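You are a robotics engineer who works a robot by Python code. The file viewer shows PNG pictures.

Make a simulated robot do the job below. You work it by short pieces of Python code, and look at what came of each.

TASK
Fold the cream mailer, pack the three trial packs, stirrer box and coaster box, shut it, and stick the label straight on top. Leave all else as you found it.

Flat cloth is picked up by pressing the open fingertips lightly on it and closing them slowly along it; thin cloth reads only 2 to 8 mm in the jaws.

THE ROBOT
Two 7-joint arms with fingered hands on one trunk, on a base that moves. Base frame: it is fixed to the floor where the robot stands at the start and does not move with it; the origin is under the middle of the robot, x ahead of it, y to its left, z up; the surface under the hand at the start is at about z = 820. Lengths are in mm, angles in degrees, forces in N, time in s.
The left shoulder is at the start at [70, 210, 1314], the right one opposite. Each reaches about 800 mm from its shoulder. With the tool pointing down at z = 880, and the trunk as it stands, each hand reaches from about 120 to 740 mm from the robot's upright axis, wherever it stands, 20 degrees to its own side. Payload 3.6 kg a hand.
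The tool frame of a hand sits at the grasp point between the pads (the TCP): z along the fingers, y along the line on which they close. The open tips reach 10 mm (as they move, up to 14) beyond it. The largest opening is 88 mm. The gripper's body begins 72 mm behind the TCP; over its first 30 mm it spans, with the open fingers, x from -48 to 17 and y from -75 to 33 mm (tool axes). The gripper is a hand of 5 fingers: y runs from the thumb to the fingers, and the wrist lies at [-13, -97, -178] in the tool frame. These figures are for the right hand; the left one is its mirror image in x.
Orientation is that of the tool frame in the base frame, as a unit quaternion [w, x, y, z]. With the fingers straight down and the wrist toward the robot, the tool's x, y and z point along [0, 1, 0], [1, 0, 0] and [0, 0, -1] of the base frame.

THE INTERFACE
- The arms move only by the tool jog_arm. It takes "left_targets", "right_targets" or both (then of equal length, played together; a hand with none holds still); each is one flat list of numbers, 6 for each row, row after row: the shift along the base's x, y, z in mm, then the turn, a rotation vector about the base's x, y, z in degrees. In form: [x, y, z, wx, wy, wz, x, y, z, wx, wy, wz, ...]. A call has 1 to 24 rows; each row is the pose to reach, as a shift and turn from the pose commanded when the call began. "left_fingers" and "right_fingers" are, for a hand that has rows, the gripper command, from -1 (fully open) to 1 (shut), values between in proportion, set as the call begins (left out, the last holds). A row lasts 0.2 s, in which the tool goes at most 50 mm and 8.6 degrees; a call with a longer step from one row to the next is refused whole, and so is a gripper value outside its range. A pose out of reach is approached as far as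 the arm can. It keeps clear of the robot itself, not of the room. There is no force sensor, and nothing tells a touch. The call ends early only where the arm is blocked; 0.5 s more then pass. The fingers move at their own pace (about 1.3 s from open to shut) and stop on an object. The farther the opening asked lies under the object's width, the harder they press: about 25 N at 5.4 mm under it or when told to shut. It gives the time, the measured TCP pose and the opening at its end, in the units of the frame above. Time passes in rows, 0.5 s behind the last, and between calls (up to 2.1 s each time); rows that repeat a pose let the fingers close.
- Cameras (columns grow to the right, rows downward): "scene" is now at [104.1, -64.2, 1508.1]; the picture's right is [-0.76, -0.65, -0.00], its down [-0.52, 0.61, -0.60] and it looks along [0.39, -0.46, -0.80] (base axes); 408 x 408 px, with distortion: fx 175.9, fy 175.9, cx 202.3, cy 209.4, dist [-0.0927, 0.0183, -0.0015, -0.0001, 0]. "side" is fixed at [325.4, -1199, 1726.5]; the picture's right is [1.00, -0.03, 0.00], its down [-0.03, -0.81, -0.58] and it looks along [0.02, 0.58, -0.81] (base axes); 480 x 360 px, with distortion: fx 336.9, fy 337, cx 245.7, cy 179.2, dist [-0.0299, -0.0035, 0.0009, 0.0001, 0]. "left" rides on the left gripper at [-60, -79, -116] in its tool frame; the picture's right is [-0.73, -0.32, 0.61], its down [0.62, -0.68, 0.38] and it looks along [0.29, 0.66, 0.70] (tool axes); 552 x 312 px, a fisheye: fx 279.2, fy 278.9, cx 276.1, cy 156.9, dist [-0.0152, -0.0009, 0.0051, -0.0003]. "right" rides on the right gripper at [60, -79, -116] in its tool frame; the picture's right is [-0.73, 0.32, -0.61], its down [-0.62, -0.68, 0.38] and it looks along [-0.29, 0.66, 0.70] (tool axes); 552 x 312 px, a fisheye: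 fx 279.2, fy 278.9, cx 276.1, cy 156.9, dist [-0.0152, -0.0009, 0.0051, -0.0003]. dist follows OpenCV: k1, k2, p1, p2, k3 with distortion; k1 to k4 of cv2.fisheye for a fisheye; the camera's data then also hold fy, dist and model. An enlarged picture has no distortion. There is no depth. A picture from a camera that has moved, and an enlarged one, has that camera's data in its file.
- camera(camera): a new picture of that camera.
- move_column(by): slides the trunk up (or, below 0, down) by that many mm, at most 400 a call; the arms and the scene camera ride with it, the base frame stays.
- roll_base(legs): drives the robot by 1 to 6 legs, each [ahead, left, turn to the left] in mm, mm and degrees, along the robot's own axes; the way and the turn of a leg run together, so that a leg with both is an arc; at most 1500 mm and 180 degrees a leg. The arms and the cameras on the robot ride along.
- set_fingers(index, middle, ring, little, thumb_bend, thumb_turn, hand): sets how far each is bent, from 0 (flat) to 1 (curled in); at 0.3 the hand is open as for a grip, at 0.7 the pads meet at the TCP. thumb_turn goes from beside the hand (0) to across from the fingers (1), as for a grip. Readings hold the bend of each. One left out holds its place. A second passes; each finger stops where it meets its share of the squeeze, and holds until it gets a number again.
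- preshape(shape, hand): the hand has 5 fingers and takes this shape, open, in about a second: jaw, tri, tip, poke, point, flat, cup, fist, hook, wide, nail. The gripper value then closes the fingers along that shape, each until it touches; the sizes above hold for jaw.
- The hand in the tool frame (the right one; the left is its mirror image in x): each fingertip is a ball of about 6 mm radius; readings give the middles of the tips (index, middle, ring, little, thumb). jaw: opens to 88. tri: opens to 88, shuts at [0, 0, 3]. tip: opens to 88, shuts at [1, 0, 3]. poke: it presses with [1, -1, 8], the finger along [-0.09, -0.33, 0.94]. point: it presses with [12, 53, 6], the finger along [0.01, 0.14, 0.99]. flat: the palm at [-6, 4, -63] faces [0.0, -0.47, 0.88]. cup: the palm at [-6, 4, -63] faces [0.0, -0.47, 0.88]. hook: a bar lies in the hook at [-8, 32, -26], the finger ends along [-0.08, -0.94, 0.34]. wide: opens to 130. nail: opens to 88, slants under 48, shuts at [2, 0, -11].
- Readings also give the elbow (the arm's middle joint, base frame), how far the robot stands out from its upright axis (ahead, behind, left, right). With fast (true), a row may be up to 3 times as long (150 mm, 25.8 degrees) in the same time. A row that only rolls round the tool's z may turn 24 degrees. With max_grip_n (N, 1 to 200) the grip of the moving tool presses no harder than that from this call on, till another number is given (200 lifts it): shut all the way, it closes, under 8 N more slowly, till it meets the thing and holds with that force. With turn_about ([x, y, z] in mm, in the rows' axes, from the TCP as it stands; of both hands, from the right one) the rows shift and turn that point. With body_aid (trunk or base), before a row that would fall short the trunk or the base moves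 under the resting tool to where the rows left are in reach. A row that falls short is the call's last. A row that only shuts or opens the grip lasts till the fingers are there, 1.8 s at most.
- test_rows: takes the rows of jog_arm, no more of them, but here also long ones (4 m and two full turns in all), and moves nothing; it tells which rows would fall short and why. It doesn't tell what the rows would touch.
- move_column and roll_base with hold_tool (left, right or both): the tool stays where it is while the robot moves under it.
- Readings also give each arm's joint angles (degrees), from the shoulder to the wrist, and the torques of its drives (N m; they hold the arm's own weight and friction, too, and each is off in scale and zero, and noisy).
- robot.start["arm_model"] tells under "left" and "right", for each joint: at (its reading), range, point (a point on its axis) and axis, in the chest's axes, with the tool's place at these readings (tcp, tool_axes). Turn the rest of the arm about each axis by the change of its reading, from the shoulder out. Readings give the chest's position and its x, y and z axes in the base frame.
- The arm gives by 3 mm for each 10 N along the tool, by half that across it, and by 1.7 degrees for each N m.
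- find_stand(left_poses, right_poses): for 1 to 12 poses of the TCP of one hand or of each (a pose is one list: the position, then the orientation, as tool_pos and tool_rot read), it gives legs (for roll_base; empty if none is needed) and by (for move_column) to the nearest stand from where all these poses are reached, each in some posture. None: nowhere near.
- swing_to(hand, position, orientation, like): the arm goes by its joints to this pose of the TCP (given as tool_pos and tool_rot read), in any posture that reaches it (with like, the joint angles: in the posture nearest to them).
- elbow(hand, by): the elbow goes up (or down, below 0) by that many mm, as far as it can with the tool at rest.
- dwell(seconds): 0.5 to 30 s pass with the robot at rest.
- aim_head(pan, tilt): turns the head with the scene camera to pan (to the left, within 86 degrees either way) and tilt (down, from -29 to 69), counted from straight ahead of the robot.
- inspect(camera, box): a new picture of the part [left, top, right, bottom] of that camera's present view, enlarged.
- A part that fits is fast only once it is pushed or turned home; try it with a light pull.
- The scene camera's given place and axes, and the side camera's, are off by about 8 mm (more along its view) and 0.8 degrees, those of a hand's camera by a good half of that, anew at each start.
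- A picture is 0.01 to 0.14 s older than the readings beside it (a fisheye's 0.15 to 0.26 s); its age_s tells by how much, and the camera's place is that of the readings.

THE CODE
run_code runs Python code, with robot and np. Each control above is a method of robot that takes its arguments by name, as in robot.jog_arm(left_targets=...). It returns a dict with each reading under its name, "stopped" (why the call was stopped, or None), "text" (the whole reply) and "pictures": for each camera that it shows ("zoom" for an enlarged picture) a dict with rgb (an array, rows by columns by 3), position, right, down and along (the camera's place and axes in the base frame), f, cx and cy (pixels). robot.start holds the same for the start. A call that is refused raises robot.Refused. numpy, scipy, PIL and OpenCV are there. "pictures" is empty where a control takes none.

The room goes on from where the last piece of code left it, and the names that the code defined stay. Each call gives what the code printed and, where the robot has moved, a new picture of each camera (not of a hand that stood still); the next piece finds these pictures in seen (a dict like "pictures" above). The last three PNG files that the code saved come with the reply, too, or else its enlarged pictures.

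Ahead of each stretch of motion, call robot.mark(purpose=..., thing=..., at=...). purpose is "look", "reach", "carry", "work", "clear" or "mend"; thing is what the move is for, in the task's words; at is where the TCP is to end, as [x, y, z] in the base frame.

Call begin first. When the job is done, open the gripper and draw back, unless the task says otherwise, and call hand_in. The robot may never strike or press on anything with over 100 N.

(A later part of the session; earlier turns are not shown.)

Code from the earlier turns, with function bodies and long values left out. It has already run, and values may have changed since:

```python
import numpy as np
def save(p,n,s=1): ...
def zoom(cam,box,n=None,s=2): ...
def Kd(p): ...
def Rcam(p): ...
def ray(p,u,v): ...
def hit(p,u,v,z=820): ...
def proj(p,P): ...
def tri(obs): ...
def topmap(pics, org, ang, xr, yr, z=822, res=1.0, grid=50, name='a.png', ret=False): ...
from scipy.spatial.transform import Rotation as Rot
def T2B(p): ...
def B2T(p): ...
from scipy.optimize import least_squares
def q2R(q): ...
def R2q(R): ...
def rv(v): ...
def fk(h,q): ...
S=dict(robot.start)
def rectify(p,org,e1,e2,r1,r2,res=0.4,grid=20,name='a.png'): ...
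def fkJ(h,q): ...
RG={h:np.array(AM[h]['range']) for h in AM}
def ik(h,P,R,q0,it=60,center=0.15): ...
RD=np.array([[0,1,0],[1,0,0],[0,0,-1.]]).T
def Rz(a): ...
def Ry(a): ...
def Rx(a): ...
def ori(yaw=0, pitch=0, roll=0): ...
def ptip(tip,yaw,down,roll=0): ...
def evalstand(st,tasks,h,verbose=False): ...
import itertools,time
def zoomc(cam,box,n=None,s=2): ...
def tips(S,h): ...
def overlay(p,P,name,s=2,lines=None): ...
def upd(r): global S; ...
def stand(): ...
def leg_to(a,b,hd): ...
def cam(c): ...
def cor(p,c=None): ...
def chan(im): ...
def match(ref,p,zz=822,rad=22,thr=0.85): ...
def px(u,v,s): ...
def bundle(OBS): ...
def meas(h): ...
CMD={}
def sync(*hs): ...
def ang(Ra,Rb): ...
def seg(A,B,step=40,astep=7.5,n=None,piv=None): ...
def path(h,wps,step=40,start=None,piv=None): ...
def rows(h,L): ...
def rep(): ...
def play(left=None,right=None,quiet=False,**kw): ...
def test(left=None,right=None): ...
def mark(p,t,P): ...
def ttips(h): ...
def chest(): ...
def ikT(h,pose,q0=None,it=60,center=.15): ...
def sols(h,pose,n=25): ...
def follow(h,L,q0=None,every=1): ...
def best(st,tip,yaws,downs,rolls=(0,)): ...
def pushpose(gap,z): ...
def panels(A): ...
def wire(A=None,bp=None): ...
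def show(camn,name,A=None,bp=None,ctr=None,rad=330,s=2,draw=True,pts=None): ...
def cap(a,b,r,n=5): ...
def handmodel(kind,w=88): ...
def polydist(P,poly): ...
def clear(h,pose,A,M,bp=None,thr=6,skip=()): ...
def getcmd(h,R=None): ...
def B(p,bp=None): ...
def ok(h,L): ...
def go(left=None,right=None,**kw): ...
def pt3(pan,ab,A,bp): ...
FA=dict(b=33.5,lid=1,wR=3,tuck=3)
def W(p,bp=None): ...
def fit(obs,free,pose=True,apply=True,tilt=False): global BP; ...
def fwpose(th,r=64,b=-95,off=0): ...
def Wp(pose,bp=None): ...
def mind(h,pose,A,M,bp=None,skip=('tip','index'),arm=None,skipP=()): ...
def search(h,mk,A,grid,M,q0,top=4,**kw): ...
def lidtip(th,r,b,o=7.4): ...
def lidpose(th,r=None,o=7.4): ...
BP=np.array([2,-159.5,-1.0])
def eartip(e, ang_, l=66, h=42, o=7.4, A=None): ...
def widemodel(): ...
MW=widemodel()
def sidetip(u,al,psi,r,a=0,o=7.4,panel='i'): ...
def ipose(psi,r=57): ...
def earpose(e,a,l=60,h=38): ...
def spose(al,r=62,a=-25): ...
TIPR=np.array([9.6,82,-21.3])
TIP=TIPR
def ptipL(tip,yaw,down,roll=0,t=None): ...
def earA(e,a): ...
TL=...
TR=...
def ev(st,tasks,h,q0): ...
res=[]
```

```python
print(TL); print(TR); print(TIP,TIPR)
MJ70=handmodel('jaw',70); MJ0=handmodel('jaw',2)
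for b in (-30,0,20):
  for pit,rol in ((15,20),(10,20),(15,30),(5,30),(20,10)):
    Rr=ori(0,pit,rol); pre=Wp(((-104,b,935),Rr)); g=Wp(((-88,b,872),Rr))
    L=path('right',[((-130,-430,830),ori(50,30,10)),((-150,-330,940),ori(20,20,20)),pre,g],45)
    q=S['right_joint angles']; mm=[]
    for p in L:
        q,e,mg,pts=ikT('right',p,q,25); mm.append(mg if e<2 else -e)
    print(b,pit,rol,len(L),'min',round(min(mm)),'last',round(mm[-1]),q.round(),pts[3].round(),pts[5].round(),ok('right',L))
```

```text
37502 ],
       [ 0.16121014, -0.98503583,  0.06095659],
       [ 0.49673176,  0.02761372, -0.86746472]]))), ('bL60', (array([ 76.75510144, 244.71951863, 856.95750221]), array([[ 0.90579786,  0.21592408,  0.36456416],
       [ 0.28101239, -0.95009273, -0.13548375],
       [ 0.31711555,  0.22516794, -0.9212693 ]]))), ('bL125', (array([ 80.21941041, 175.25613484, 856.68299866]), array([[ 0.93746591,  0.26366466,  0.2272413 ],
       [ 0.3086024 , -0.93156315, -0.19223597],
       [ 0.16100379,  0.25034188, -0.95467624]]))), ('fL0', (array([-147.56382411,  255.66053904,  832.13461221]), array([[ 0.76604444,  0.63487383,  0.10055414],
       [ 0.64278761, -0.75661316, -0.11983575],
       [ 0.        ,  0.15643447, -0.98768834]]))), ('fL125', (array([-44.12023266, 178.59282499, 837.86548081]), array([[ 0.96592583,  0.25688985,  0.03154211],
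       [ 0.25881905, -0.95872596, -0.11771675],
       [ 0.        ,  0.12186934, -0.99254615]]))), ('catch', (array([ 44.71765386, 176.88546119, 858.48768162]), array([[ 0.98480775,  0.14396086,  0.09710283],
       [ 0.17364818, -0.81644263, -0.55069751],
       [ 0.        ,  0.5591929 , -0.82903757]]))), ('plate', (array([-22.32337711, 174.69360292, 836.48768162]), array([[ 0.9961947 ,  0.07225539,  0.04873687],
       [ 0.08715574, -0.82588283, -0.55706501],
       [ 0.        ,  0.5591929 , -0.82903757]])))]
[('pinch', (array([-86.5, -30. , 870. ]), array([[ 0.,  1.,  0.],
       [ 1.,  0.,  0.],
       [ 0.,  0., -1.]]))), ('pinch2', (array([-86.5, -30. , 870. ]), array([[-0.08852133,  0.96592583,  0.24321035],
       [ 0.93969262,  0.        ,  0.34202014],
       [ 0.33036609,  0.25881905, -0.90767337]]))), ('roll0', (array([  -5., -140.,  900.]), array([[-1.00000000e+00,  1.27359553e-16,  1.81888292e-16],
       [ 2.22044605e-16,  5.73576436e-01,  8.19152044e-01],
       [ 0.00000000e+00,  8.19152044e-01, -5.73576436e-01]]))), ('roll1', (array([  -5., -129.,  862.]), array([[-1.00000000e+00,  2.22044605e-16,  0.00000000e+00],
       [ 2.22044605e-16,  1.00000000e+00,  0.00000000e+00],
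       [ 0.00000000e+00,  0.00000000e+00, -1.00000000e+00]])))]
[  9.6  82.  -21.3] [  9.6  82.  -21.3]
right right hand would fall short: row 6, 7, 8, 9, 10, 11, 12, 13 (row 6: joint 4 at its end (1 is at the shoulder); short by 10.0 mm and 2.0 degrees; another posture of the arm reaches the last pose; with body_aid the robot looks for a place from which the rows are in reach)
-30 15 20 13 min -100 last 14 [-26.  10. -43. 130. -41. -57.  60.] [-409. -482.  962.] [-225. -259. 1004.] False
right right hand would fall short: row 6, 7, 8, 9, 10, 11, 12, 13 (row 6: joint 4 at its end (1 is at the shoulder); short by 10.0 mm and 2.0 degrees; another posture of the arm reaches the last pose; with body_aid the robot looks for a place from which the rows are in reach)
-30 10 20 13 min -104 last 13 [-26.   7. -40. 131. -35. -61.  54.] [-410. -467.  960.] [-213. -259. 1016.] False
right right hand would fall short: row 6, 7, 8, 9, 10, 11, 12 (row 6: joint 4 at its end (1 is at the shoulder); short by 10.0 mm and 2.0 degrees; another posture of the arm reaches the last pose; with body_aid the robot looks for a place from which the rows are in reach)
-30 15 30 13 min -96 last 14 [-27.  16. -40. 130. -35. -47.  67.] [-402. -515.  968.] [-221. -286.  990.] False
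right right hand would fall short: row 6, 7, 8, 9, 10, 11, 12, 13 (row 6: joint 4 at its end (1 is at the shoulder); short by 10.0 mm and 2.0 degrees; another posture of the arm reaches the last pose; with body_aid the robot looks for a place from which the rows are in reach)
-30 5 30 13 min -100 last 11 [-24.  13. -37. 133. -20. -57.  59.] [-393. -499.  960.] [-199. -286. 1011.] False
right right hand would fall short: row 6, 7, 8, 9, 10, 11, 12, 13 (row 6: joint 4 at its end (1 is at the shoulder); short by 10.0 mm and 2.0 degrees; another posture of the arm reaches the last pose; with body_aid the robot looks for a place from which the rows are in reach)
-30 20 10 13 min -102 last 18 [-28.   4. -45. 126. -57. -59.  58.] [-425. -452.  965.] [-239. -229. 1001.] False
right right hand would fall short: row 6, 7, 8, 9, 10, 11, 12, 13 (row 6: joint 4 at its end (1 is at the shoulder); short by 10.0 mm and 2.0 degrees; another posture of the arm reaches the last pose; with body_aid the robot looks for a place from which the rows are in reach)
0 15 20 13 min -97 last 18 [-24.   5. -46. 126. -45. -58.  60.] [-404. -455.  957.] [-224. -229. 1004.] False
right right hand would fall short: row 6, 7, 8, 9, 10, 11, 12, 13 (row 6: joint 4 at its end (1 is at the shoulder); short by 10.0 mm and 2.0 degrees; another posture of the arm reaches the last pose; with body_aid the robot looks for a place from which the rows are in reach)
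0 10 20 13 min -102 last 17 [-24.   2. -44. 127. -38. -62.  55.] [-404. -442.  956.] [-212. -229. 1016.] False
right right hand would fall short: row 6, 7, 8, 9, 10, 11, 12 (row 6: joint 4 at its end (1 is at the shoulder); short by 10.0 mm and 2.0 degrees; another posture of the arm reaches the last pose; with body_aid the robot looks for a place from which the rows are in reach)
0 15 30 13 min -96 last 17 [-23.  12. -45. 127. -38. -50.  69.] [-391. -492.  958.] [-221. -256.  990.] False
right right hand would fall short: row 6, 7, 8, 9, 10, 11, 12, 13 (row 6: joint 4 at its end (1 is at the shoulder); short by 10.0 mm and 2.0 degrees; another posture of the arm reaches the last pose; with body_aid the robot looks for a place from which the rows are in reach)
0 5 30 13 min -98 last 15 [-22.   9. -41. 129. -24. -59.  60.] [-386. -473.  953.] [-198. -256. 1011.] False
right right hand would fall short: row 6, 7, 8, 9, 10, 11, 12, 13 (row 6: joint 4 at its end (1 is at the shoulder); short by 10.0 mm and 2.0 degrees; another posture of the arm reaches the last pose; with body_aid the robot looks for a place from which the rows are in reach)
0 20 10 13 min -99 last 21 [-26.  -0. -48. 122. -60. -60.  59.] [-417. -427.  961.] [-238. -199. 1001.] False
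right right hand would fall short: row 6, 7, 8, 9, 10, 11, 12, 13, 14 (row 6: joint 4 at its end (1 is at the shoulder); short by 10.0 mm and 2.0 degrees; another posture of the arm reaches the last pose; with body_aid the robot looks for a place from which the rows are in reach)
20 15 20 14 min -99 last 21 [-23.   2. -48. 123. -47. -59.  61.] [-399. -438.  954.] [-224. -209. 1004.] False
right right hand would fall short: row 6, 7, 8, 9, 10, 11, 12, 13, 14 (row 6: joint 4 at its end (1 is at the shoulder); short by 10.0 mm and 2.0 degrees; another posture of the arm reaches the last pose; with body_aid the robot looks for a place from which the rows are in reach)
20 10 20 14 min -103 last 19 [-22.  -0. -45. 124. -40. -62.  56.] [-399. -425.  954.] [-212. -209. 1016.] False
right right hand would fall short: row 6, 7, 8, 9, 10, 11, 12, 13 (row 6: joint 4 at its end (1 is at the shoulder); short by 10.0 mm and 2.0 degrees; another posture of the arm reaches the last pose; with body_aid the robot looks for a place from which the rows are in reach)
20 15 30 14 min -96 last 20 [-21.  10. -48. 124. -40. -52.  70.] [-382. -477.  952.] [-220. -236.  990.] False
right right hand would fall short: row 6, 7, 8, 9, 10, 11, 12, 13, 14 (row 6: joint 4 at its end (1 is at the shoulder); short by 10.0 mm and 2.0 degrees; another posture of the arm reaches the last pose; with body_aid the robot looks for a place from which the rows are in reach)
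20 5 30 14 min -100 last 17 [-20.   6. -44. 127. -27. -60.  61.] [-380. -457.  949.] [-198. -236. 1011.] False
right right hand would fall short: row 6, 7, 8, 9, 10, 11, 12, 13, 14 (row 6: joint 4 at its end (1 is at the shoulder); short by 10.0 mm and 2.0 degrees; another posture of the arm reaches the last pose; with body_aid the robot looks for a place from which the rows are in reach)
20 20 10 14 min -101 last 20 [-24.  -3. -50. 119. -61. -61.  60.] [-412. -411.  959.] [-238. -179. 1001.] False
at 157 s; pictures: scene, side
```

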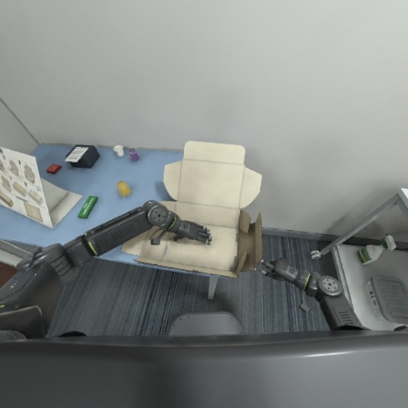

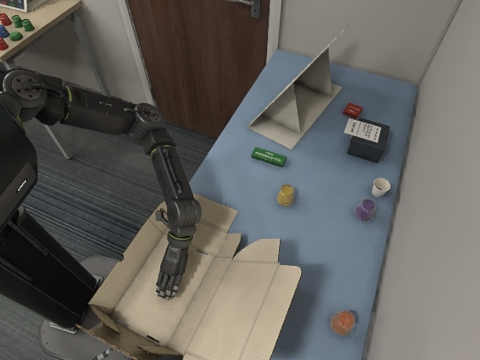

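```python
print(chest()[0], stand())
qL=S['left_joint angles']; qR=S['right_joint angles']
for zc in (1244,1274,1304,1334):
    st=(-401,-237,9.7,zc)
    print(zc,'L',[n for n,_ in TL],ev(st,TL,'left',qL))
    for b,pit,rol in ((0,15,20),(0,20,10),(15,20,10),(15,15,10)):
        Rr=ori(0,pit,rol)
        T=[('a',((-110,-260,850),ori(50,30,10))),('b',((-110,-170,925),ori(30,20,15))),('c',((-108,-80,930),ori(10,pit,rol))),('pre',((-106,b,922),Rr)),('g',((-88,b,872),Rr))]
        print('   R',b,pit,rol,ev(st,T,'right',qR))
    print('   roll',ev(st,TR[2:],'right',qR))
```

```text
[-400.18980771 -236.91852037 1244.7       ] (np.float64(-401.3), np.float64(-236.6), np.float64(9.7))
1244 L ['bL0', 'bL60', 'bL125', 'fL0', 'fL125', 'catch', 'plate'] [30, 26, 28, 28, 31, 6, 6]
   R 0 15 20 [18, -48, -40, 9, 17]
   R 0 20 10 [18, -48, -20, 13, 17]
   R 15 20 10 [18, -48, -20, 14, 14]
   R 15 15 10 [18, -48, -30, 13, 17]
   roll [12, 24]
1274 L ['bL0', 'bL60', 'bL125', 'fL0', 'fL125', 'catch', 'plate'] [30, 26, 28, 33, 32, 4, 5]
   R 0 15 20 [20, 0, 0, 13, 20]
   R 0 20 10 [20, 0, 2, 16, 11]
   R 15 20 10 [20, 0, 2, 13, 6]
   R 15 15 10 [20, 0, 1, 16, 17]
   roll [10, 26]
1304 L ['bL0', 'bL60', 'bL125', 'fL0', 'fL125', 'catch', 'plate'] [29, 25, 27, 39, 33, 2, 3]
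   R 0 15 20 [22, 6, 6, 18, 16]
   R 0 20 10 [22, 6, 8, 8, -28]
   R 15 20 10 [22, 6, 8, 0, -81]
   R 15 15 10 [22, 6, 6, 17, 16]
   roll [8, 27]
1334 L ['bL0', 'bL60', 'bL125', 'fL0', 'fL125', 'catch', 'plate'] [28, 24, 26, 45, 32, -7, 0]
   R 0 15 20 [25, 12, 12, 17, 7]
   R 0 20 10 [25, 12, 14, -50, -98]
   R 15 20 10 [25, 12, 14, -95, -117]
   R 15 15 10 [25, 12, 12, 16, 9]
   roll [6, 28]
at 157 s; pictures: none, as the robot has not moved
```

```python
def chk(h,L,A=None,M=None,q=None,skip=(),skipP=(),v=False,other=None,bp=None):
    A=FA if A is None else A; q=S[h+'_joint angles'] if q is None else q; mm=[];dd=[];oo=[]
    for i,p in enumerate(L):
        q,e,mg,pts=ikT(h,p,q,25); mm.append(round(mg if e<2 else -e))
        if M is not None: dd.append(round(mind(h,p,A[i] if isinstance(A,list) else A,M,skip=skip,arm=pts,skipP=skipP,bp=bp)))
        if other is not None and M is not None:
            c,r=spheres(h,p,M,pts); oo.append(round((np.linalg.norm(c[:,None]-other[0][None],axis=2)-r[:,None]-other[1][None]).min()))
    print(' margin',mm,'\n clear',dd, '\n other' if oo else '',oo or '', '\n q',q.round(),'elb',pts[3].round()); return q
def spheres(h,pose,M,pts=None):
    m=np.vstack(list(M.values())); c=(m[:,:3]*([1,1,1] if h=='right' else [-1,1,1]))@pose[1].T+pose[0]; r=m[:,3]
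    if pts is not None: c=np.vstack([c,np.linspace(pts[3],pts[5],8)]); r=np.r_[r,np.full(8,48.)]
    return c,r
def body(h,M,pose=None):
    pose=CMD[h] if pose is None else pose; q,e,mg,pts=ikT(h,pose,None,25); return spheres(h,pose,M,pts)
OL=body('left',MW)
print(np.degrees(Rot.from_matrix(CMD['right'][1]@RD.T).as_euler('ZYX')))
Rr=ori(0,15,15); b=0
pre=Wp(((-106,b,920),Rr)); g=Wp(((-88,b,872),Rr))
L=path('right',[((-85,-435,830),ori(58,42,5)),((-95,-420,930),ori(55,45,10)),((-90,-340,985),ori(45,42,15)),((-85,-240,975),ori(22,28,20)),pre],45)
print(len(L)); chk('right',L,M=MJ70,other=OL); ok('right',L)
```

```text
[ 55.03344072 -33.53528059   8.87540561]
16
 margin [23, 18, 18, 17, 17, 14, 7, 1, -23, -50, -67, -69, -45, -8, 4, 11] 
 clear [50, 57, 50, 47, 44, 20, 21, 27, 23, 37, 51, 56, 44, 34, 25, 21] 
 other [199, 222, 225, 232, 243, 228, 216, 209, 189, 171, 154, 135, 114, 94, 77, 63] 
 q [-30.  -3. -49. 133. -52. -65.  48.] elb [-438. -415.  971.]
right right hand would fall short: row 9, 10, 11, 12, 13, 14, 15, 16 (row 9: joint 4 at its end (1 is at the shoulder); short by 21.0 mm and 5.0 degrees; another posture of the arm reaches the last pose; with body_aid the robot looks for a place from which the rows are in reach)
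at 157 s; pictures: scene, side
```

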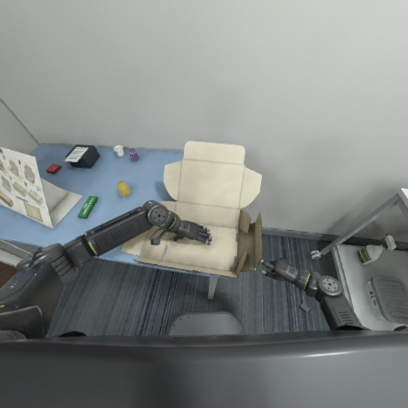

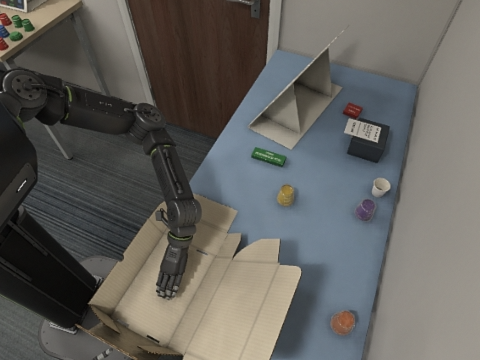

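```python
from scipy.spatial import cKDTree
from scipy.optimize import minimize
from matplotlib.path import Path as _MP
```

```text
Traceback (most recent call last):
  File "code79", line 3, in <module>
    from matplotlib.path import Path as _MP
ModuleNotFoundError: No module named 'matplotlib'
at 157 s; pictures: none, as the robot has not moved
```

```python
from scipy.spatial import cKDTree
from scipy.optimize import minimize
def polypts(poly,d=6):
    out=[]; c=poly[0]
    for i in range(1,len(poly)-1):
        u,v=poly[i]-c,poly[i+1]-c; n=int(max(np.linalg.norm(u),np.linalg.norm(v),np.linalg.norm(u-v))/d)+1
        I,J=np.meshgrid(np.arange(n+1),np.arange(n+1)); m=I+J<=n
        out.append(c+I[m,None]/n*u+J[m,None]/n*v)
    return np.vstack(out)
def boxpts(lo,hi,d=10):
    g=np.stack(np.meshgrid(*[np.linspace(a,b,max(2,int((b-a)/d)+1)) for a,b in zip(lo,hi)],indexing='ij'),-1).reshape(-1,3)
    return g[(np.isclose(g,lo)|np.isclose(g,hi)).any(1)]
ITEMS={'yellow':((177,207,820),(237,267,885)),'purple':((422,258,820),(482,318,885)),'orange':((440,-90,820),(500,-30,885)),'green':((35,350,820),(155,394,843)),
 'red':((275,690,820),(345,760,843)),'disp':((310,500,820),(455,625,910)),'cup':((440,350,820),(510,420,895)),'card':((-35,435,820),(245,760,1110))}
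def obst(A=None,bp=None,skipP=(),skipI=()):
    P=[polypts(W(v,bp)) for k,v in panels(FA if A is None else A).items() if not k.startswith('slot') and k not in skipP]
    P+=[boxpts(np.array(a,float),np.array(b,float)) for k,(a,b) in ITEMS.items() if k not in skipI]
    return cKDTree(np.vstack(P))
def fkT(h,q):
    c,Rc=chest(); p,r,pts,J=fkJ(h,q); return (Rc@p+c,Rc@r),pts@Rc.T+c
def gaps(c,r,tree,other=None):
    d=tree.query(c)[0]-r-1.5
    q=np.maximum(np.maximum(np.array([-106,-269,760])-c,c-np.array([530,1000,820])),0); d=np.minimum(d,np.linalg.norm(q,axis=1)-r)
    d=np.minimum(d,535-c[:,0]-r)
    cx=chest()[0]; d=np.minimum(d,np.hypot(c[:,0]-cx[0],c[:,1]-cx[1])-r-105+np.maximum(0,np.abs(c[:,2]-1000)-400))
    if other is not None: d=np.minimum(d,(np.linalg.norm(c[:,None]-other[0][None],axis=2)-other[1][None]).min(1)-r-10)
    return d
def resample(Ps,step=42,astep=7.6):
    s=[0]
    for a,b in zip(Ps[:-1],Ps[1:]): s.append(s[-1]+max(np.linalg.norm(a[0]-b[0])/step,ang(a[1],b[1])/astep,1e-6))
    s=np.array(s); n=int(np.ceil(s[-1])); out=[]
    for t in np.linspace(0,s[-1],n+1)[1:]:
        i=min(np.searchsorted(s,t,side='right')-1,len(s)-2); f=(t-s[i])/(s[i+1]-s[i]); a,b=Ps[i],Ps[i+1]
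        out.append((a[0]*(1-f)+b[0]*f,Rot.from_rotvec(Rot.from_matrix(b[1]@a[1].T).as_rotvec()*f).as_matrix()@a[1]))
    return out
def jplan(h,goal,M,tree,other=None,start=None,q0=None,qg=None,want=22,n=18,its=25,mgw=8,seed=0,x0=None):
    start=start or CMD[h]; q0=ikT(h,start,q0,25,0)[0]; q1,e,mg,_=ikT(h,goal,q0 if qg is None else qg,80); lo,hi=RG[h].T
    if e>1: print('goal IK error',e)
    ts=np.linspace(0,1,n+1)
    def Q(x,ts): return np.outer(1-ts,q0)+np.outer(ts,q1)+np.outer(3*ts*(1-ts)**2,x[:7])+np.outer(3*ts**2*(1-ts),x[7:])
    def ev_(x,ts=ts):
        qs=Q(x,ts); F=[fkT(h,q) for q in qs]; C=[spheres(h,p,M,pts) for p,pts in F]
        g=gaps(np.vstack([c for c,r in C]),np.concatenate([r for c,r in C]),tree,other).reshape(len(ts),-1)
        return qs,F,g
    _,_,g0=ev_(np.zeros(14),np.array([0,1.])); need=np.minimum(want,np.minimum(g0[0].min()+ts*120,g0[1].min()+(1-ts)*120))
    m0=np.minimum(mgw,min(np.minimum(q0-lo,hi-q0).min(),np.minimum(q1-lo,hi-q1).min()))
    def res(x):
        qs,F,g=ev_(x); P=np.array([f[0][0] for f in F]); dR=np.array([Rot.from_matrix(b[0][1]@a[0][1].T).as_rotvec() for a,b in zip(F[:-1],F[1:])])
        v=np.maximum(0,need[:,None]-g)
        return np.r_[np.diff(P,axis=0).ravel()*.2,np.degrees(dR).ravel()*.6,np.sqrt((v**2).sum(1)+1e-9)*1.5,np.maximum(0,m0-np.minimum(qs-lo,hi-qs)).ravel()*3,x*.03]
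    best=None; rng=np.random.default_rng(seed)
    for k in range(4):
        so=least_squares(res,(np.zeros(14) if x0 is None else x0) if k==0 else rng.normal(0,25,14),max_nfev=its,x_scale=10.,diff_step=None,method='trf')
        qs,F,g=ev_(so.x)
        if best is None or so.cost<best[0]: best=(so.cost,so.x)
        if (g.min(1)-need).min()>-5: break
    qs,F,g=ev_(best[1],np.linspace(0,1,61)); Ps=[f[0] for f in F]
    d0=start[0]-Ps[0][0]; d1=np.array(goal[0])-Ps[-1][0]
    Ps=[(p+d0*(1-t)+d1*t,R) for (p,R),t in zip(Ps,np.linspace(0,1,61))]; Ps[0]=start; Ps[-1]=(np.array(goal[0],float),goal[1])
    L=resample(Ps); print('rows',len(L),'gap',g.min(1)[::5].round(),'min',g.min().round(),'margin',np.minimum(qs-lo,hi-qs).min().round(),'qg',q1.round())
    jplan.q=q1; return L
def eul(R): e=np.degrees(Rot.from_matrix(R@RD.T).as_euler('ZYX')); return np.round([e[0],-e[1],e[2]])
t0=time.time(); TREE=obst()
L=jplan('right',pre,MJ70,TREE,OL,qg=[-24,5,-46,126,-45,-58,60]); print(time.time()-t0)
for p in L: print(B(p[0]).round(),eul(p[1]))
print(ok('right',L))
```

```text
rows 10 gap [ 51.  44.  36.  28.  25.  17.   9.  -1.  -9.  -9. -23. -41. -53.] min -53.0 margin 9.0 qg [-29.  -2. -50. 133. -52. -66.  49.]
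13.457669258117676
[ -82. -226.  772.] [51. 27. 13.]
[-110. -210.  768.] [48. 20. 15.]
[-136. -190.  766.] [44. 14. 16.]
[-155. -165.  772.] [39.  9. 16.]
[-163. -136.  786.] [32.  6. 15.]
[-160. -105.  807.] [25.  5. 14.]
[-148.  -76.  833.] [18.  6. 14.]
[-133.  -49.  860.] [11.  9. 14.]
[-118.  -24.  889.] [ 5. 11. 14.]
[-106.   -0.  920.] [-1. 15. 15.]
True
at 157 s; pictures: scene, side
```

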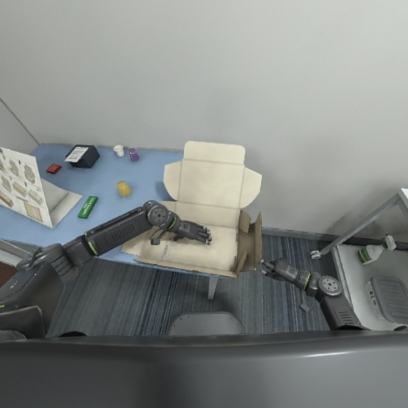

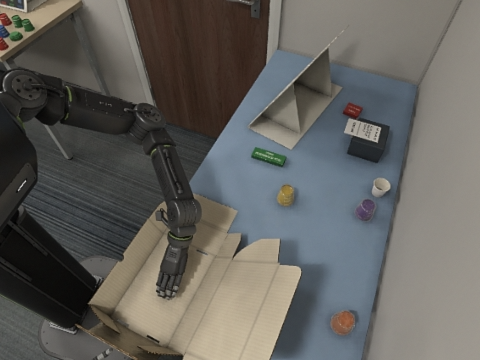

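```python
def gaps(c,r,tree,other=None):
    d=tree.query(c)[0]-r-1.5
    q=np.maximum(np.maximum(np.array([-106,-269,760])-c,c-np.array([530,1000,820])),0); d=np.minimum(d,np.linalg.norm(q,axis=1)-r)
    d=np.minimum(d,535-c[:,0]-r)
    d=np.minimum(d,np.hypot(c[:,0]+75,c[:,1]+232)-r-25+np.maximum(0,c[:,2]-760)*3)
    cx,Rc=chest(); cx=cx-Rc[:,0]*70; d=np.minimum(d,np.hypot(c[:,0]-cx[0],c[:,1]-cx[1])-r-85)
    if other is not None: d=np.minimum(d,(np.linalg.norm(c[:,None]-other[0][None],axis=2)-other[1][None]).min(1)-r-10)
    return d
Rr=ori(0,15,15); pre=Wp(((-106,0,918),Rr))
L=jplan('right',pre,MJ70,TREE,OL,qg=[-24,5,-46,126,-45,-58,60])
for p in L: print(B(p[0]).round(),eul(p[1]))
print(ok('right',L)); q=chk('right',L,M=MJ70,other=OL)
print(clear('right',pre,FA,MJ70,thr=15))
for z,a,w in ((900,-104,70),(885,-100,70),(872,-98,70)):
    print(z,clear('right',Wp(((a,0,z),Rr)),FA,handmodel('jaw',w),thr=10))
print(clear('right',Wp(((-88,0,872),Rr)),dict(FA,f=89),MJ0,thr=10))
```

```text
rows 14 gap [51. 40. 33. 24. 22. 23. 20. 21. 24. 23. 22. 21. 12.] min 12.0 margin 8.0 qg [-28.  -2. -50. 133. -52. -66.  50.]
[ -91. -227.  773.] [53. 28. 12.]
[-127. -207.  772.] [52. 22. 14.]
[-158. -180.  775.] [51. 18. 15.]
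[-182. -149.  786.] [50. 16. 15.]
[-198. -115.  804.] [48. 17. 15.]
[-207.  -81.  826.] [47. 19. 15.]
[-211.  -48.  851.] [45. 22. 15.]
[-207.  -16.  877.] [41. 24. 16.]
[-190.   10.  899.] [35. 25. 16.]
[-168.   19.  910.] [28. 24. 16.]
[-148.   19.  915.] [20. 22. 16.]
[-131.   15.  917.] [13. 20. 15.]
[-117.    8.  918.] [ 6. 18. 15.]
[-106.   -0.  918.] [-1. 15. 15.]
True
 margin [30, 25, 21, 20, 15, 12, 10, 8, 8, 8, 9, 10, 10, 11] 
 clear [43, 32, 29, 24, 23, 21, 22, 25, 22, 23, 30, 39, 28, 19] 
 other [172, 171, 167, 158, 150, 146, 144, 130, 98, 77, 68, 68, 69, 63] 
 q [-29.  -2. -49. 133. -52. -65.  49.] elb [-435. -418.  969.]
[]
900 []
885 []
872 []
['ftips-f -2', 'ttip-f -0', 'fing-f 8']
at 157 s; pictures: scene, side
```

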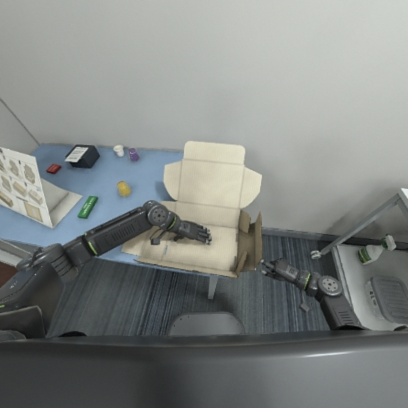

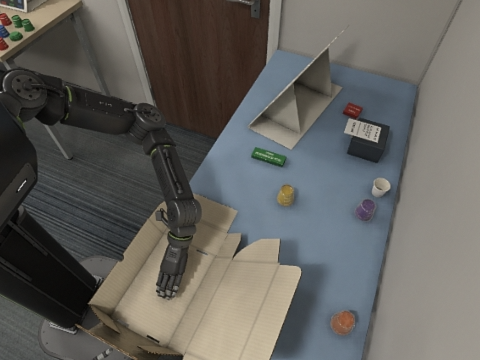

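```python
L2=L+path('right',[Wp(((-101,0,893),Rr))+(25,),Wp(((-98,0,873),Rr))+(20,)],start=L[-1])
mark('reach','mailer front wall',L2[-1][0])
go(right=L2,right_fingers=-0.59)
print(S['right_shape'],S['right_fingertips'])
p1=show('scene','s.png',rad=300,s=3); p2=show('side','d.png',rad=300,s=3); p3=show('right','r.png',s=2)
```

```text
TROUBLE ['right'] t: 160.8
left_tool_pos: [135.3, -852.4, 815.6]
left_tool_rot: [0.007, 0.983, -0.184, 0.001]
left_width: 129.7
left_shape: wide
left_bend: [0.13, 0.15, 0.12, 0.0, 0.0, 1.0]
left_fingertips: [[-5.1, 69.5, -12.1], [8.9, 70.7, -11.4], [22.9, 70.4, -14.3], [37.8, 66.0, -31.9], [-0.6, -70.4, -13.5]]
left_joint angles: [40.0, 35.5, -67.8, 94.0, 79.8, -56.8, -53.4]
left_joint torques: [8.23, 4.01, 2.01, 0.91, -0.42, -0.19, -0.09]
left_elbow: [57.8, -507.5, 1047.5]
right_tool_pos: [9.5, -827.8, 921.1]
right_tool_rot: [0.047, 0.772, 0.602, 0.2]
right_width: 70.4
right_shape: jaw
right_bend: [0.38, 0.38,
left [   2.  -114.   815.6] err [-3.2  0.2  4.6] 0.8 w 129.7 q [ 40.  36. -68.  94.  80. -57. -53.] elb [-215.  165. 1048.]
right [-122.4 -145.1  921.1] err [-24.7  12.6  48.1] 9.9 w 70.4 q [ -14.   12.  -63.  134.  133.   74. -120.] elb [-348. -483.  944.]
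Traceback (most recent call last):
  File "code82", line 3, in <module>
    go(right=L2,right_fingers=-0.59)
    ~~^^^^^^^^^^^^^^^^^^^^^^^^^^^^^^
  File "code28", line 23, in go
    if all([ok(h,L) for h,L in(('left',left),('right',right)) if L]): return play(left,right,**kw)
                                                                             ~~~~^^^^^^^^^^^^^^^^^
  File "code15", line 38, in play
    print('TROUBLE',bad,r['text'][:600]); rep(); raise RuntimeError('stopped')
                                                 ^^^^^^^^^^^^^^^^^^^^^^^^^^^^^
RuntimeError: stopped
at 161 s; pictures: scene, right, side
```

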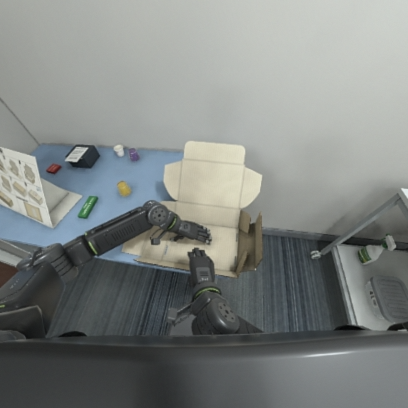

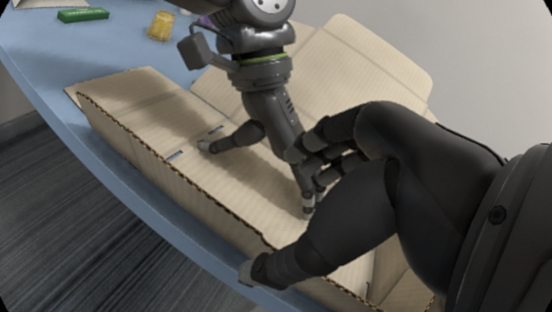

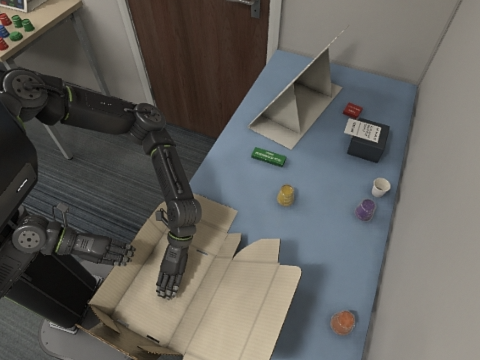

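```python
print(S['text'][-1500:])
sync('right'); print(B(CMD['right'][0]),eul(CMD['right'][1]))
p1=show('scene','s.png',rad=300,s=3); p2=show('side','d.png',rad=300,s=3); p3=show('right','r.png',s=2)
```

```text
t: 160.8
left_tool_pos: [135.3, -852.4, 815.6]
left_tool_rot: [0.007, 0.983, -0.184, 0.001]
left_width: 129.7
left_shape: wide
left_bend: [0.13, 0.15, 0.12, 0.0, 0.0, 1.0]
left_fingertips: [[-5.1, 69.5, -12.1], [8.9, 70.7, -11.4], [22.9, 70.4, -14.3], [37.8, 66.0, -31.9], [-0.6, -70.4, -13.5]]
left_joint angles: [40.0, 35.5, -67.8, 94.0, 79.8, -56.8, -53.4]
left_joint torques: [8.23, 4.01, 2.01, 0.91, -0.42, -0.19, -0.09]
left_elbow: [57.8, -507.5, 1047.5]
right_tool_pos: [9.5, -827.8, 921.1]
right_tool_rot: [0.047, 0.772, 0.602, 0.2]
right_width: 70.4
right_shape: jaw
right_bend: [0.38, 0.38, 0.38, 0.39, 0.38, 0.99]
right_fingertips: [[5.5, 40.9, 3.5], [-9.0, 41.1, 4.8], [-23.6, 41.7, -0.2], [-34.8, 41.1, -12.7], [0.2, -40.9, 2.9]]
right_joint angles: [-14.0, 12.5, -62.7, 134.1, 133.3, 73.8, -120.3]
right_joint torques: [0.44, -3.08, -0.06, 4.3, -0.35, -0.57, 0.06]
right_elbow: [-338.5, -1038.1, 944.1]
right hand out of reach, approached as far as the arm can: row 13 (row 13: the arm would meet the robot's body; short by 5.0 mm and 2.0 degrees)
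right joints allow a turn about the tool's z of: [0.0, -40.0]
trunk travel left (down, up): [-780.0, 160.0]
robot x, y, heading: [-281.9, -792.1, -15.4]
stands out: [494.0, 267.0, 442.0, 327.0]
chest position: [-279.7, -791.3, 1244.5]
chest axes: [[0.963, -0.2696, -0.0006], [0.2696, 0.963, -0.0005], [0.0007, 0.0003, 1.0]]
head pan, tilt: [0.0, 55.1]
[-122.83243319   12.2657079   921.1       ] [ 9. 18. 15.]
at 161 s; pictures: s.png, d.png, r.png
```

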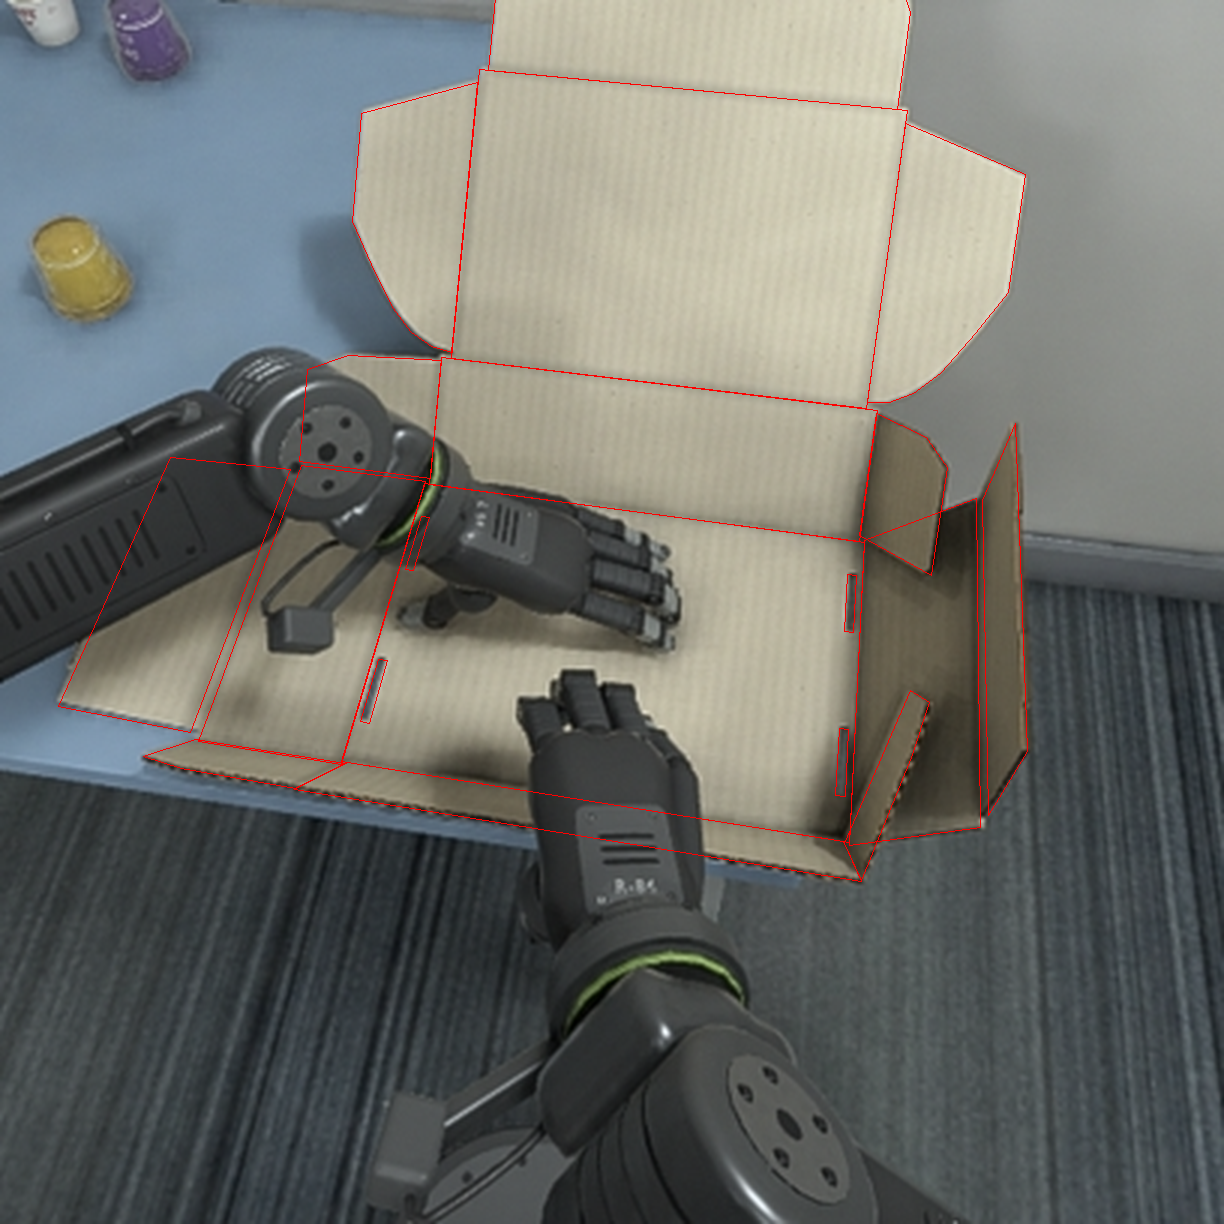

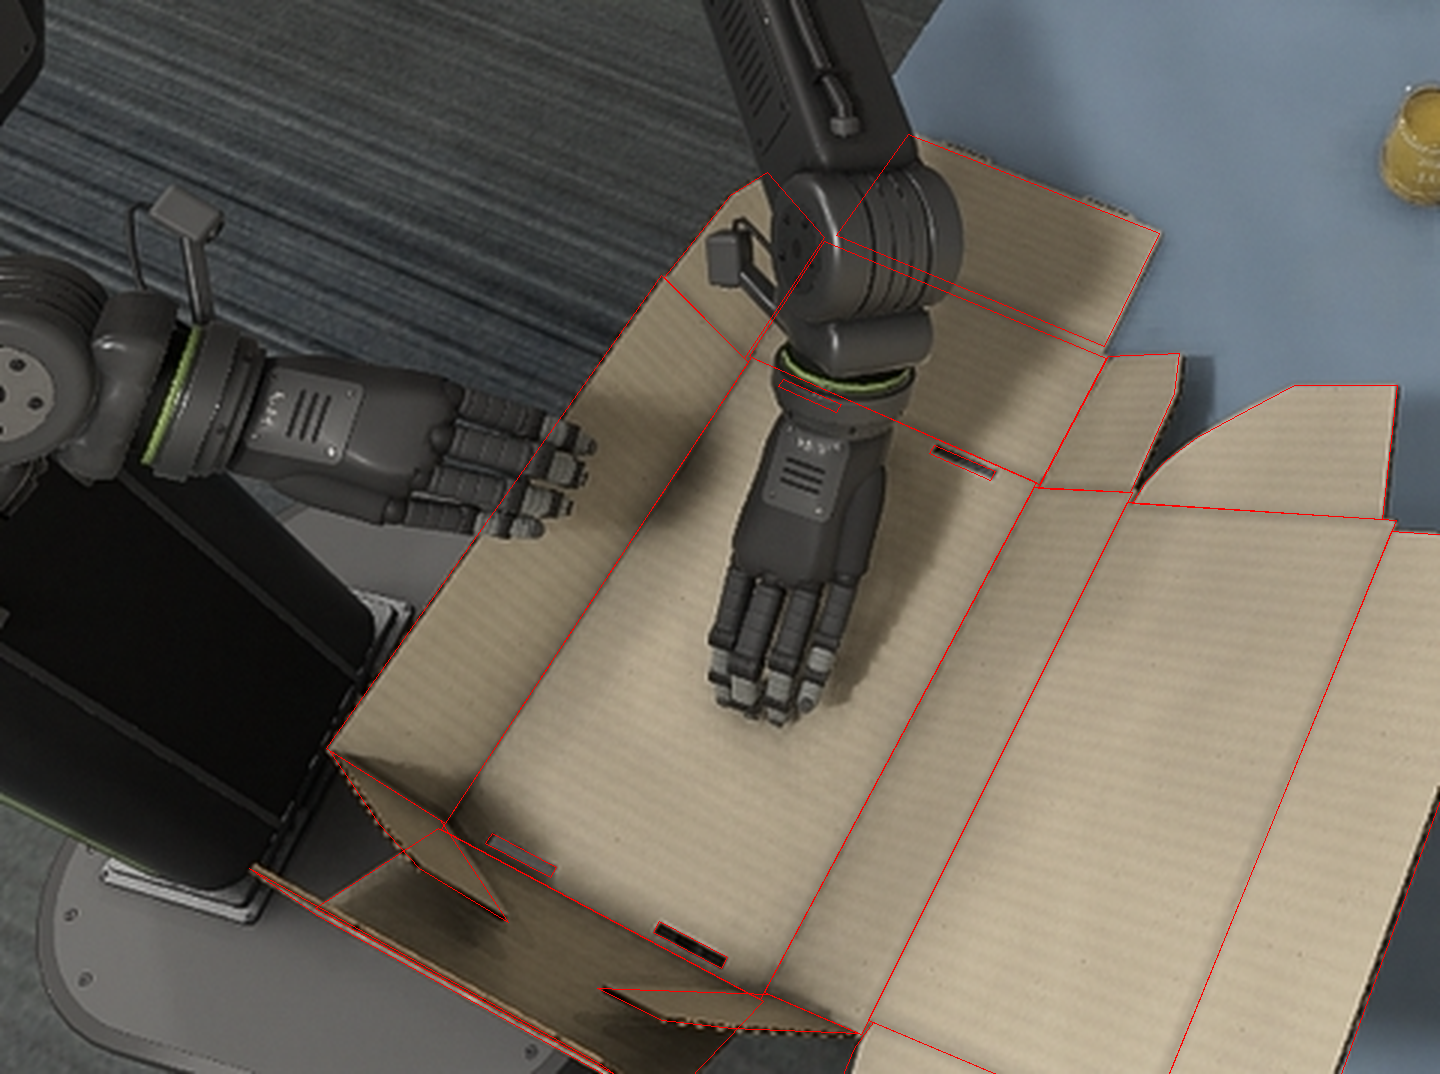

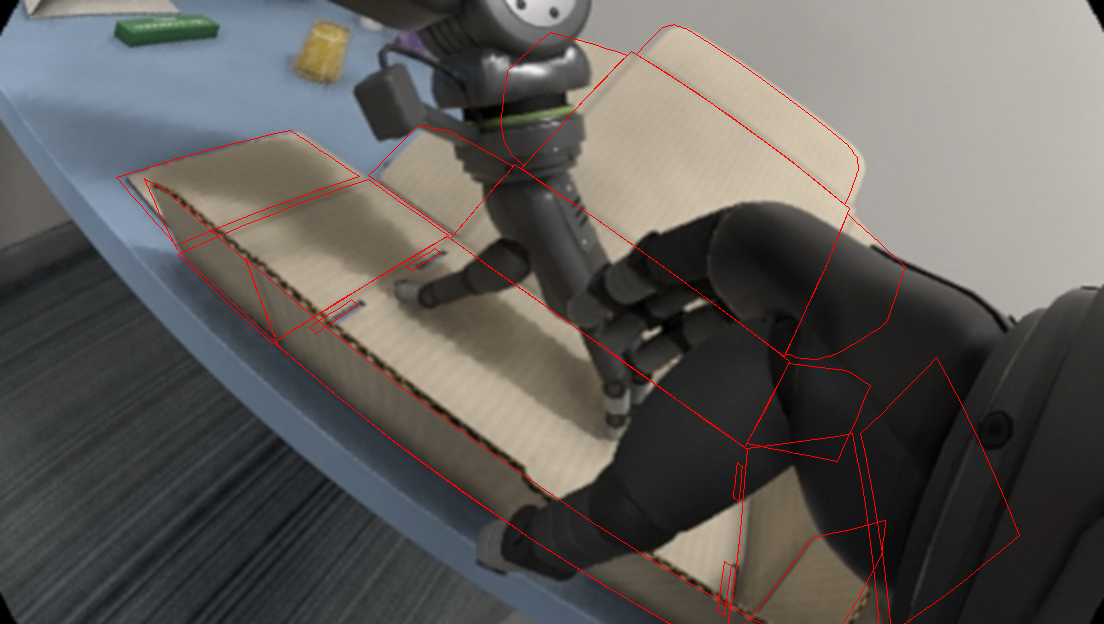

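```python
CMD['right']=getcmd('right'); print(B(CMD['right'][0]),B(meas('right')[0]))
def ok(h,L,quiet=False):
    good=True
    for i in range(0,len(L),24):
        if i==0: t=robot.test_rows(**{h+'_targets':rows(h,L[:24])})['text']
        else:
            idx=np.unique(np.linspace(0,min(i+24,len(L))-1,24).round().astype(int)); t=robot.test_rows(**{h+'_targets':rows(h,[L[j] for j in idx])})['text']
        if not t.startswith('every row'):
            if not quiet: print(h,t.split('\n')[0])
            good=False
    return good
for b,y,pit,rol in ((0,0,15,15),(0,0,10,25),(0,5,10,25),(-15,5,10,25),(-15,5,12,35),(0,5,10,35),(-30,5,12,25)):
    Rr=ori(y,pit,rol); L=path('right',[Wp(((-108,b,900),Rr))+(25,),Wp(((-98,b,873),Rr))+(20,),Wp(((-88,b,870),Rr))])
    print(b,y,pit,rol,ok('right',L)); q=chk('right',L,M=MJ70,other=OL)
```

```text
[-121.46846103   10.56250023  918.0384982 ] [-122.83243319   12.2657079   921.1       ]
0 0 15 15 True
 margin [11, 13, 16, 18, 18] 
 clear [24, 17, 18, 11, 1] 
 other [64, 56, 48, 40, 30] 
 q [ -23.    4.  -48.  125.  132.   63. -121.] elb [-396. -446.  954.]
0 0 10 25 True
 margin [10, 10, 12, 15, 16] 
 clear [25, 18, 17, 10, 0] 
 other [63, 55, 47, 38, 29] 
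 q [ -17.   13.  -49.  128.  146.   63. -112.] elb [-360. -488.  949.]
0 5 10 25 True
 margin [9, 9, 11, 14, 13] 
 clear [24, 18, 17, 9, -1] 
 other [63, 54, 45, 36, 27] 
 q [ -11.   19.  -53.  129.  151.   64. -110.] elb [-324. -514.  950.]
-15 5 10 25 True
 margin [8, 7, 10, 12, 12] 
 clear [24, 18, 17, 9, -1] 
 other [66, 60, 51, 43, 33] 
 q [ -11.   23.  -53.  131.  152.   64. -107.] elb [-317. -533.  956.]
-15 5 12 35 True
 margin [8, 7, 8, 10, 13, 14] 
 clear [26, 22, 18, 17, 6, -4] 
 other [68, 64, 61, 52, 44, 34] 
 q [  1.  36. -65. 130. 149.  56. -83.] elb [-257. -582.  981.]
0 5 10 35 True
 margin [9, 8, 9, 12, 13, 12] 
 clear [27, 22, 18, 17, 6, -4] 
 other [66, 59, 54, 46, 37, 27] 
 q [  1.  32. -64. 128. 152.  58. -86.] elb [-258. -565.  972.]
-30 5 12 25 True
 margin [7, 6, 8, 11, 12] 
 clear [24, 18, 17, 9, -1] 
 other [68, 67, 58, 49, 39] 
 q [ -10.   28.  -55.  132.  150.   62. -103.] elb [-310. -555.  965.]
at 161 s; pictures: scene, side
```

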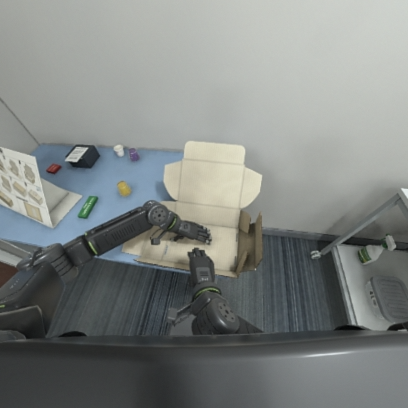

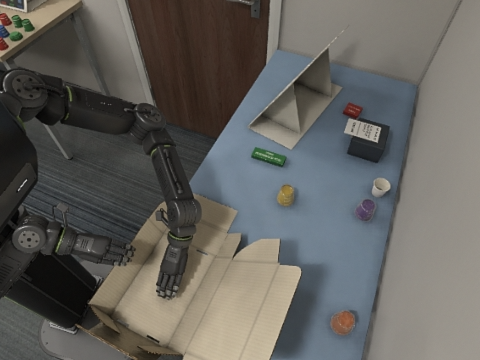

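```python
RF=ori(0,12,22)
L=path('right',[Wp(((-108,0,900),RF))+(25,),Wp(((-98,0,872),RF))+(20,)])
mark('reach','mailer front wall',L[-1][0]); go(right=L)
mark('work','mailer front wall',W((-95,0,872)))
go(right=[Wp(((-96,0,872),RF))],right_fingers=1,max_grip_n=30)
go(right=[CMD['right']])
print(S['right_fingertips'],B(ttips('right')).round(1))
p1=show('scene','s.png',A=dict(FA,f=79),rad=300,s=3); p2=show('side','d.png',A=dict(FA,f=79),rad=300,s=3)
```

```text
left [   2.1 -114.2  815.3] err [-3.1  0.1  4.3] 0.9 w 130.0 q [ 40.  36. -68.  94.  80. -57. -54.] elb [-215.  165. 1048.]
right [ -98.6 -157.3  870.7] err [-0.9  0.4 -1.3] 0.2 w 70.4 q [ -15.   14.  -55.  128.  138.   68. -108.] elb [-350. -490.  946.]
left [   2.1 -114.2  815.5] err [-3.1  0.1  4.5] 0.8 w 130.1 q [ 40.  36. -68.  94.  80. -57. -53.] elb [-215.  165. 1048.]
right [ -97.4 -156.4  870.6] err [-1.7  1.3 -1.4] 0.2 w 52.0 q [ -15.   14.  -55.  127.  139.   68. -108.] elb [-351. -493.  944.]
left [   2.  -114.3  815.5] err [-3.2 -0.1  4.5] 0.8 w 130.1 q [ 40.  36. -68.  94.  80. -57. -53.] elb [-215.  165. 1048.]
right [ -97.4 -156.4  870.5] err [-1.7  1.3 -1.5] 0.2 w 24.5 q [ -15.   14.  -55.  127.  139.   68. -108.] elb [-351. -493.  944.]
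[[4.8, 18.3, 4.2], [-9.1, 13.8, 4.0], [-22.5, 15.6, -0.5], [-35.7, 16.1, -10.7], [0.2, -21.4, 2.9]] [[ -79.4    7.3  872.3]
 [ -82.8   -5.7  866.4]
 [ -80.9  -19.8  866. ]
 [ -81.4  -35.9  870.5]
 [-118.1    2.6  863.5]]
at 165 s; pictures: scene, right, side, s.png, d.png
```

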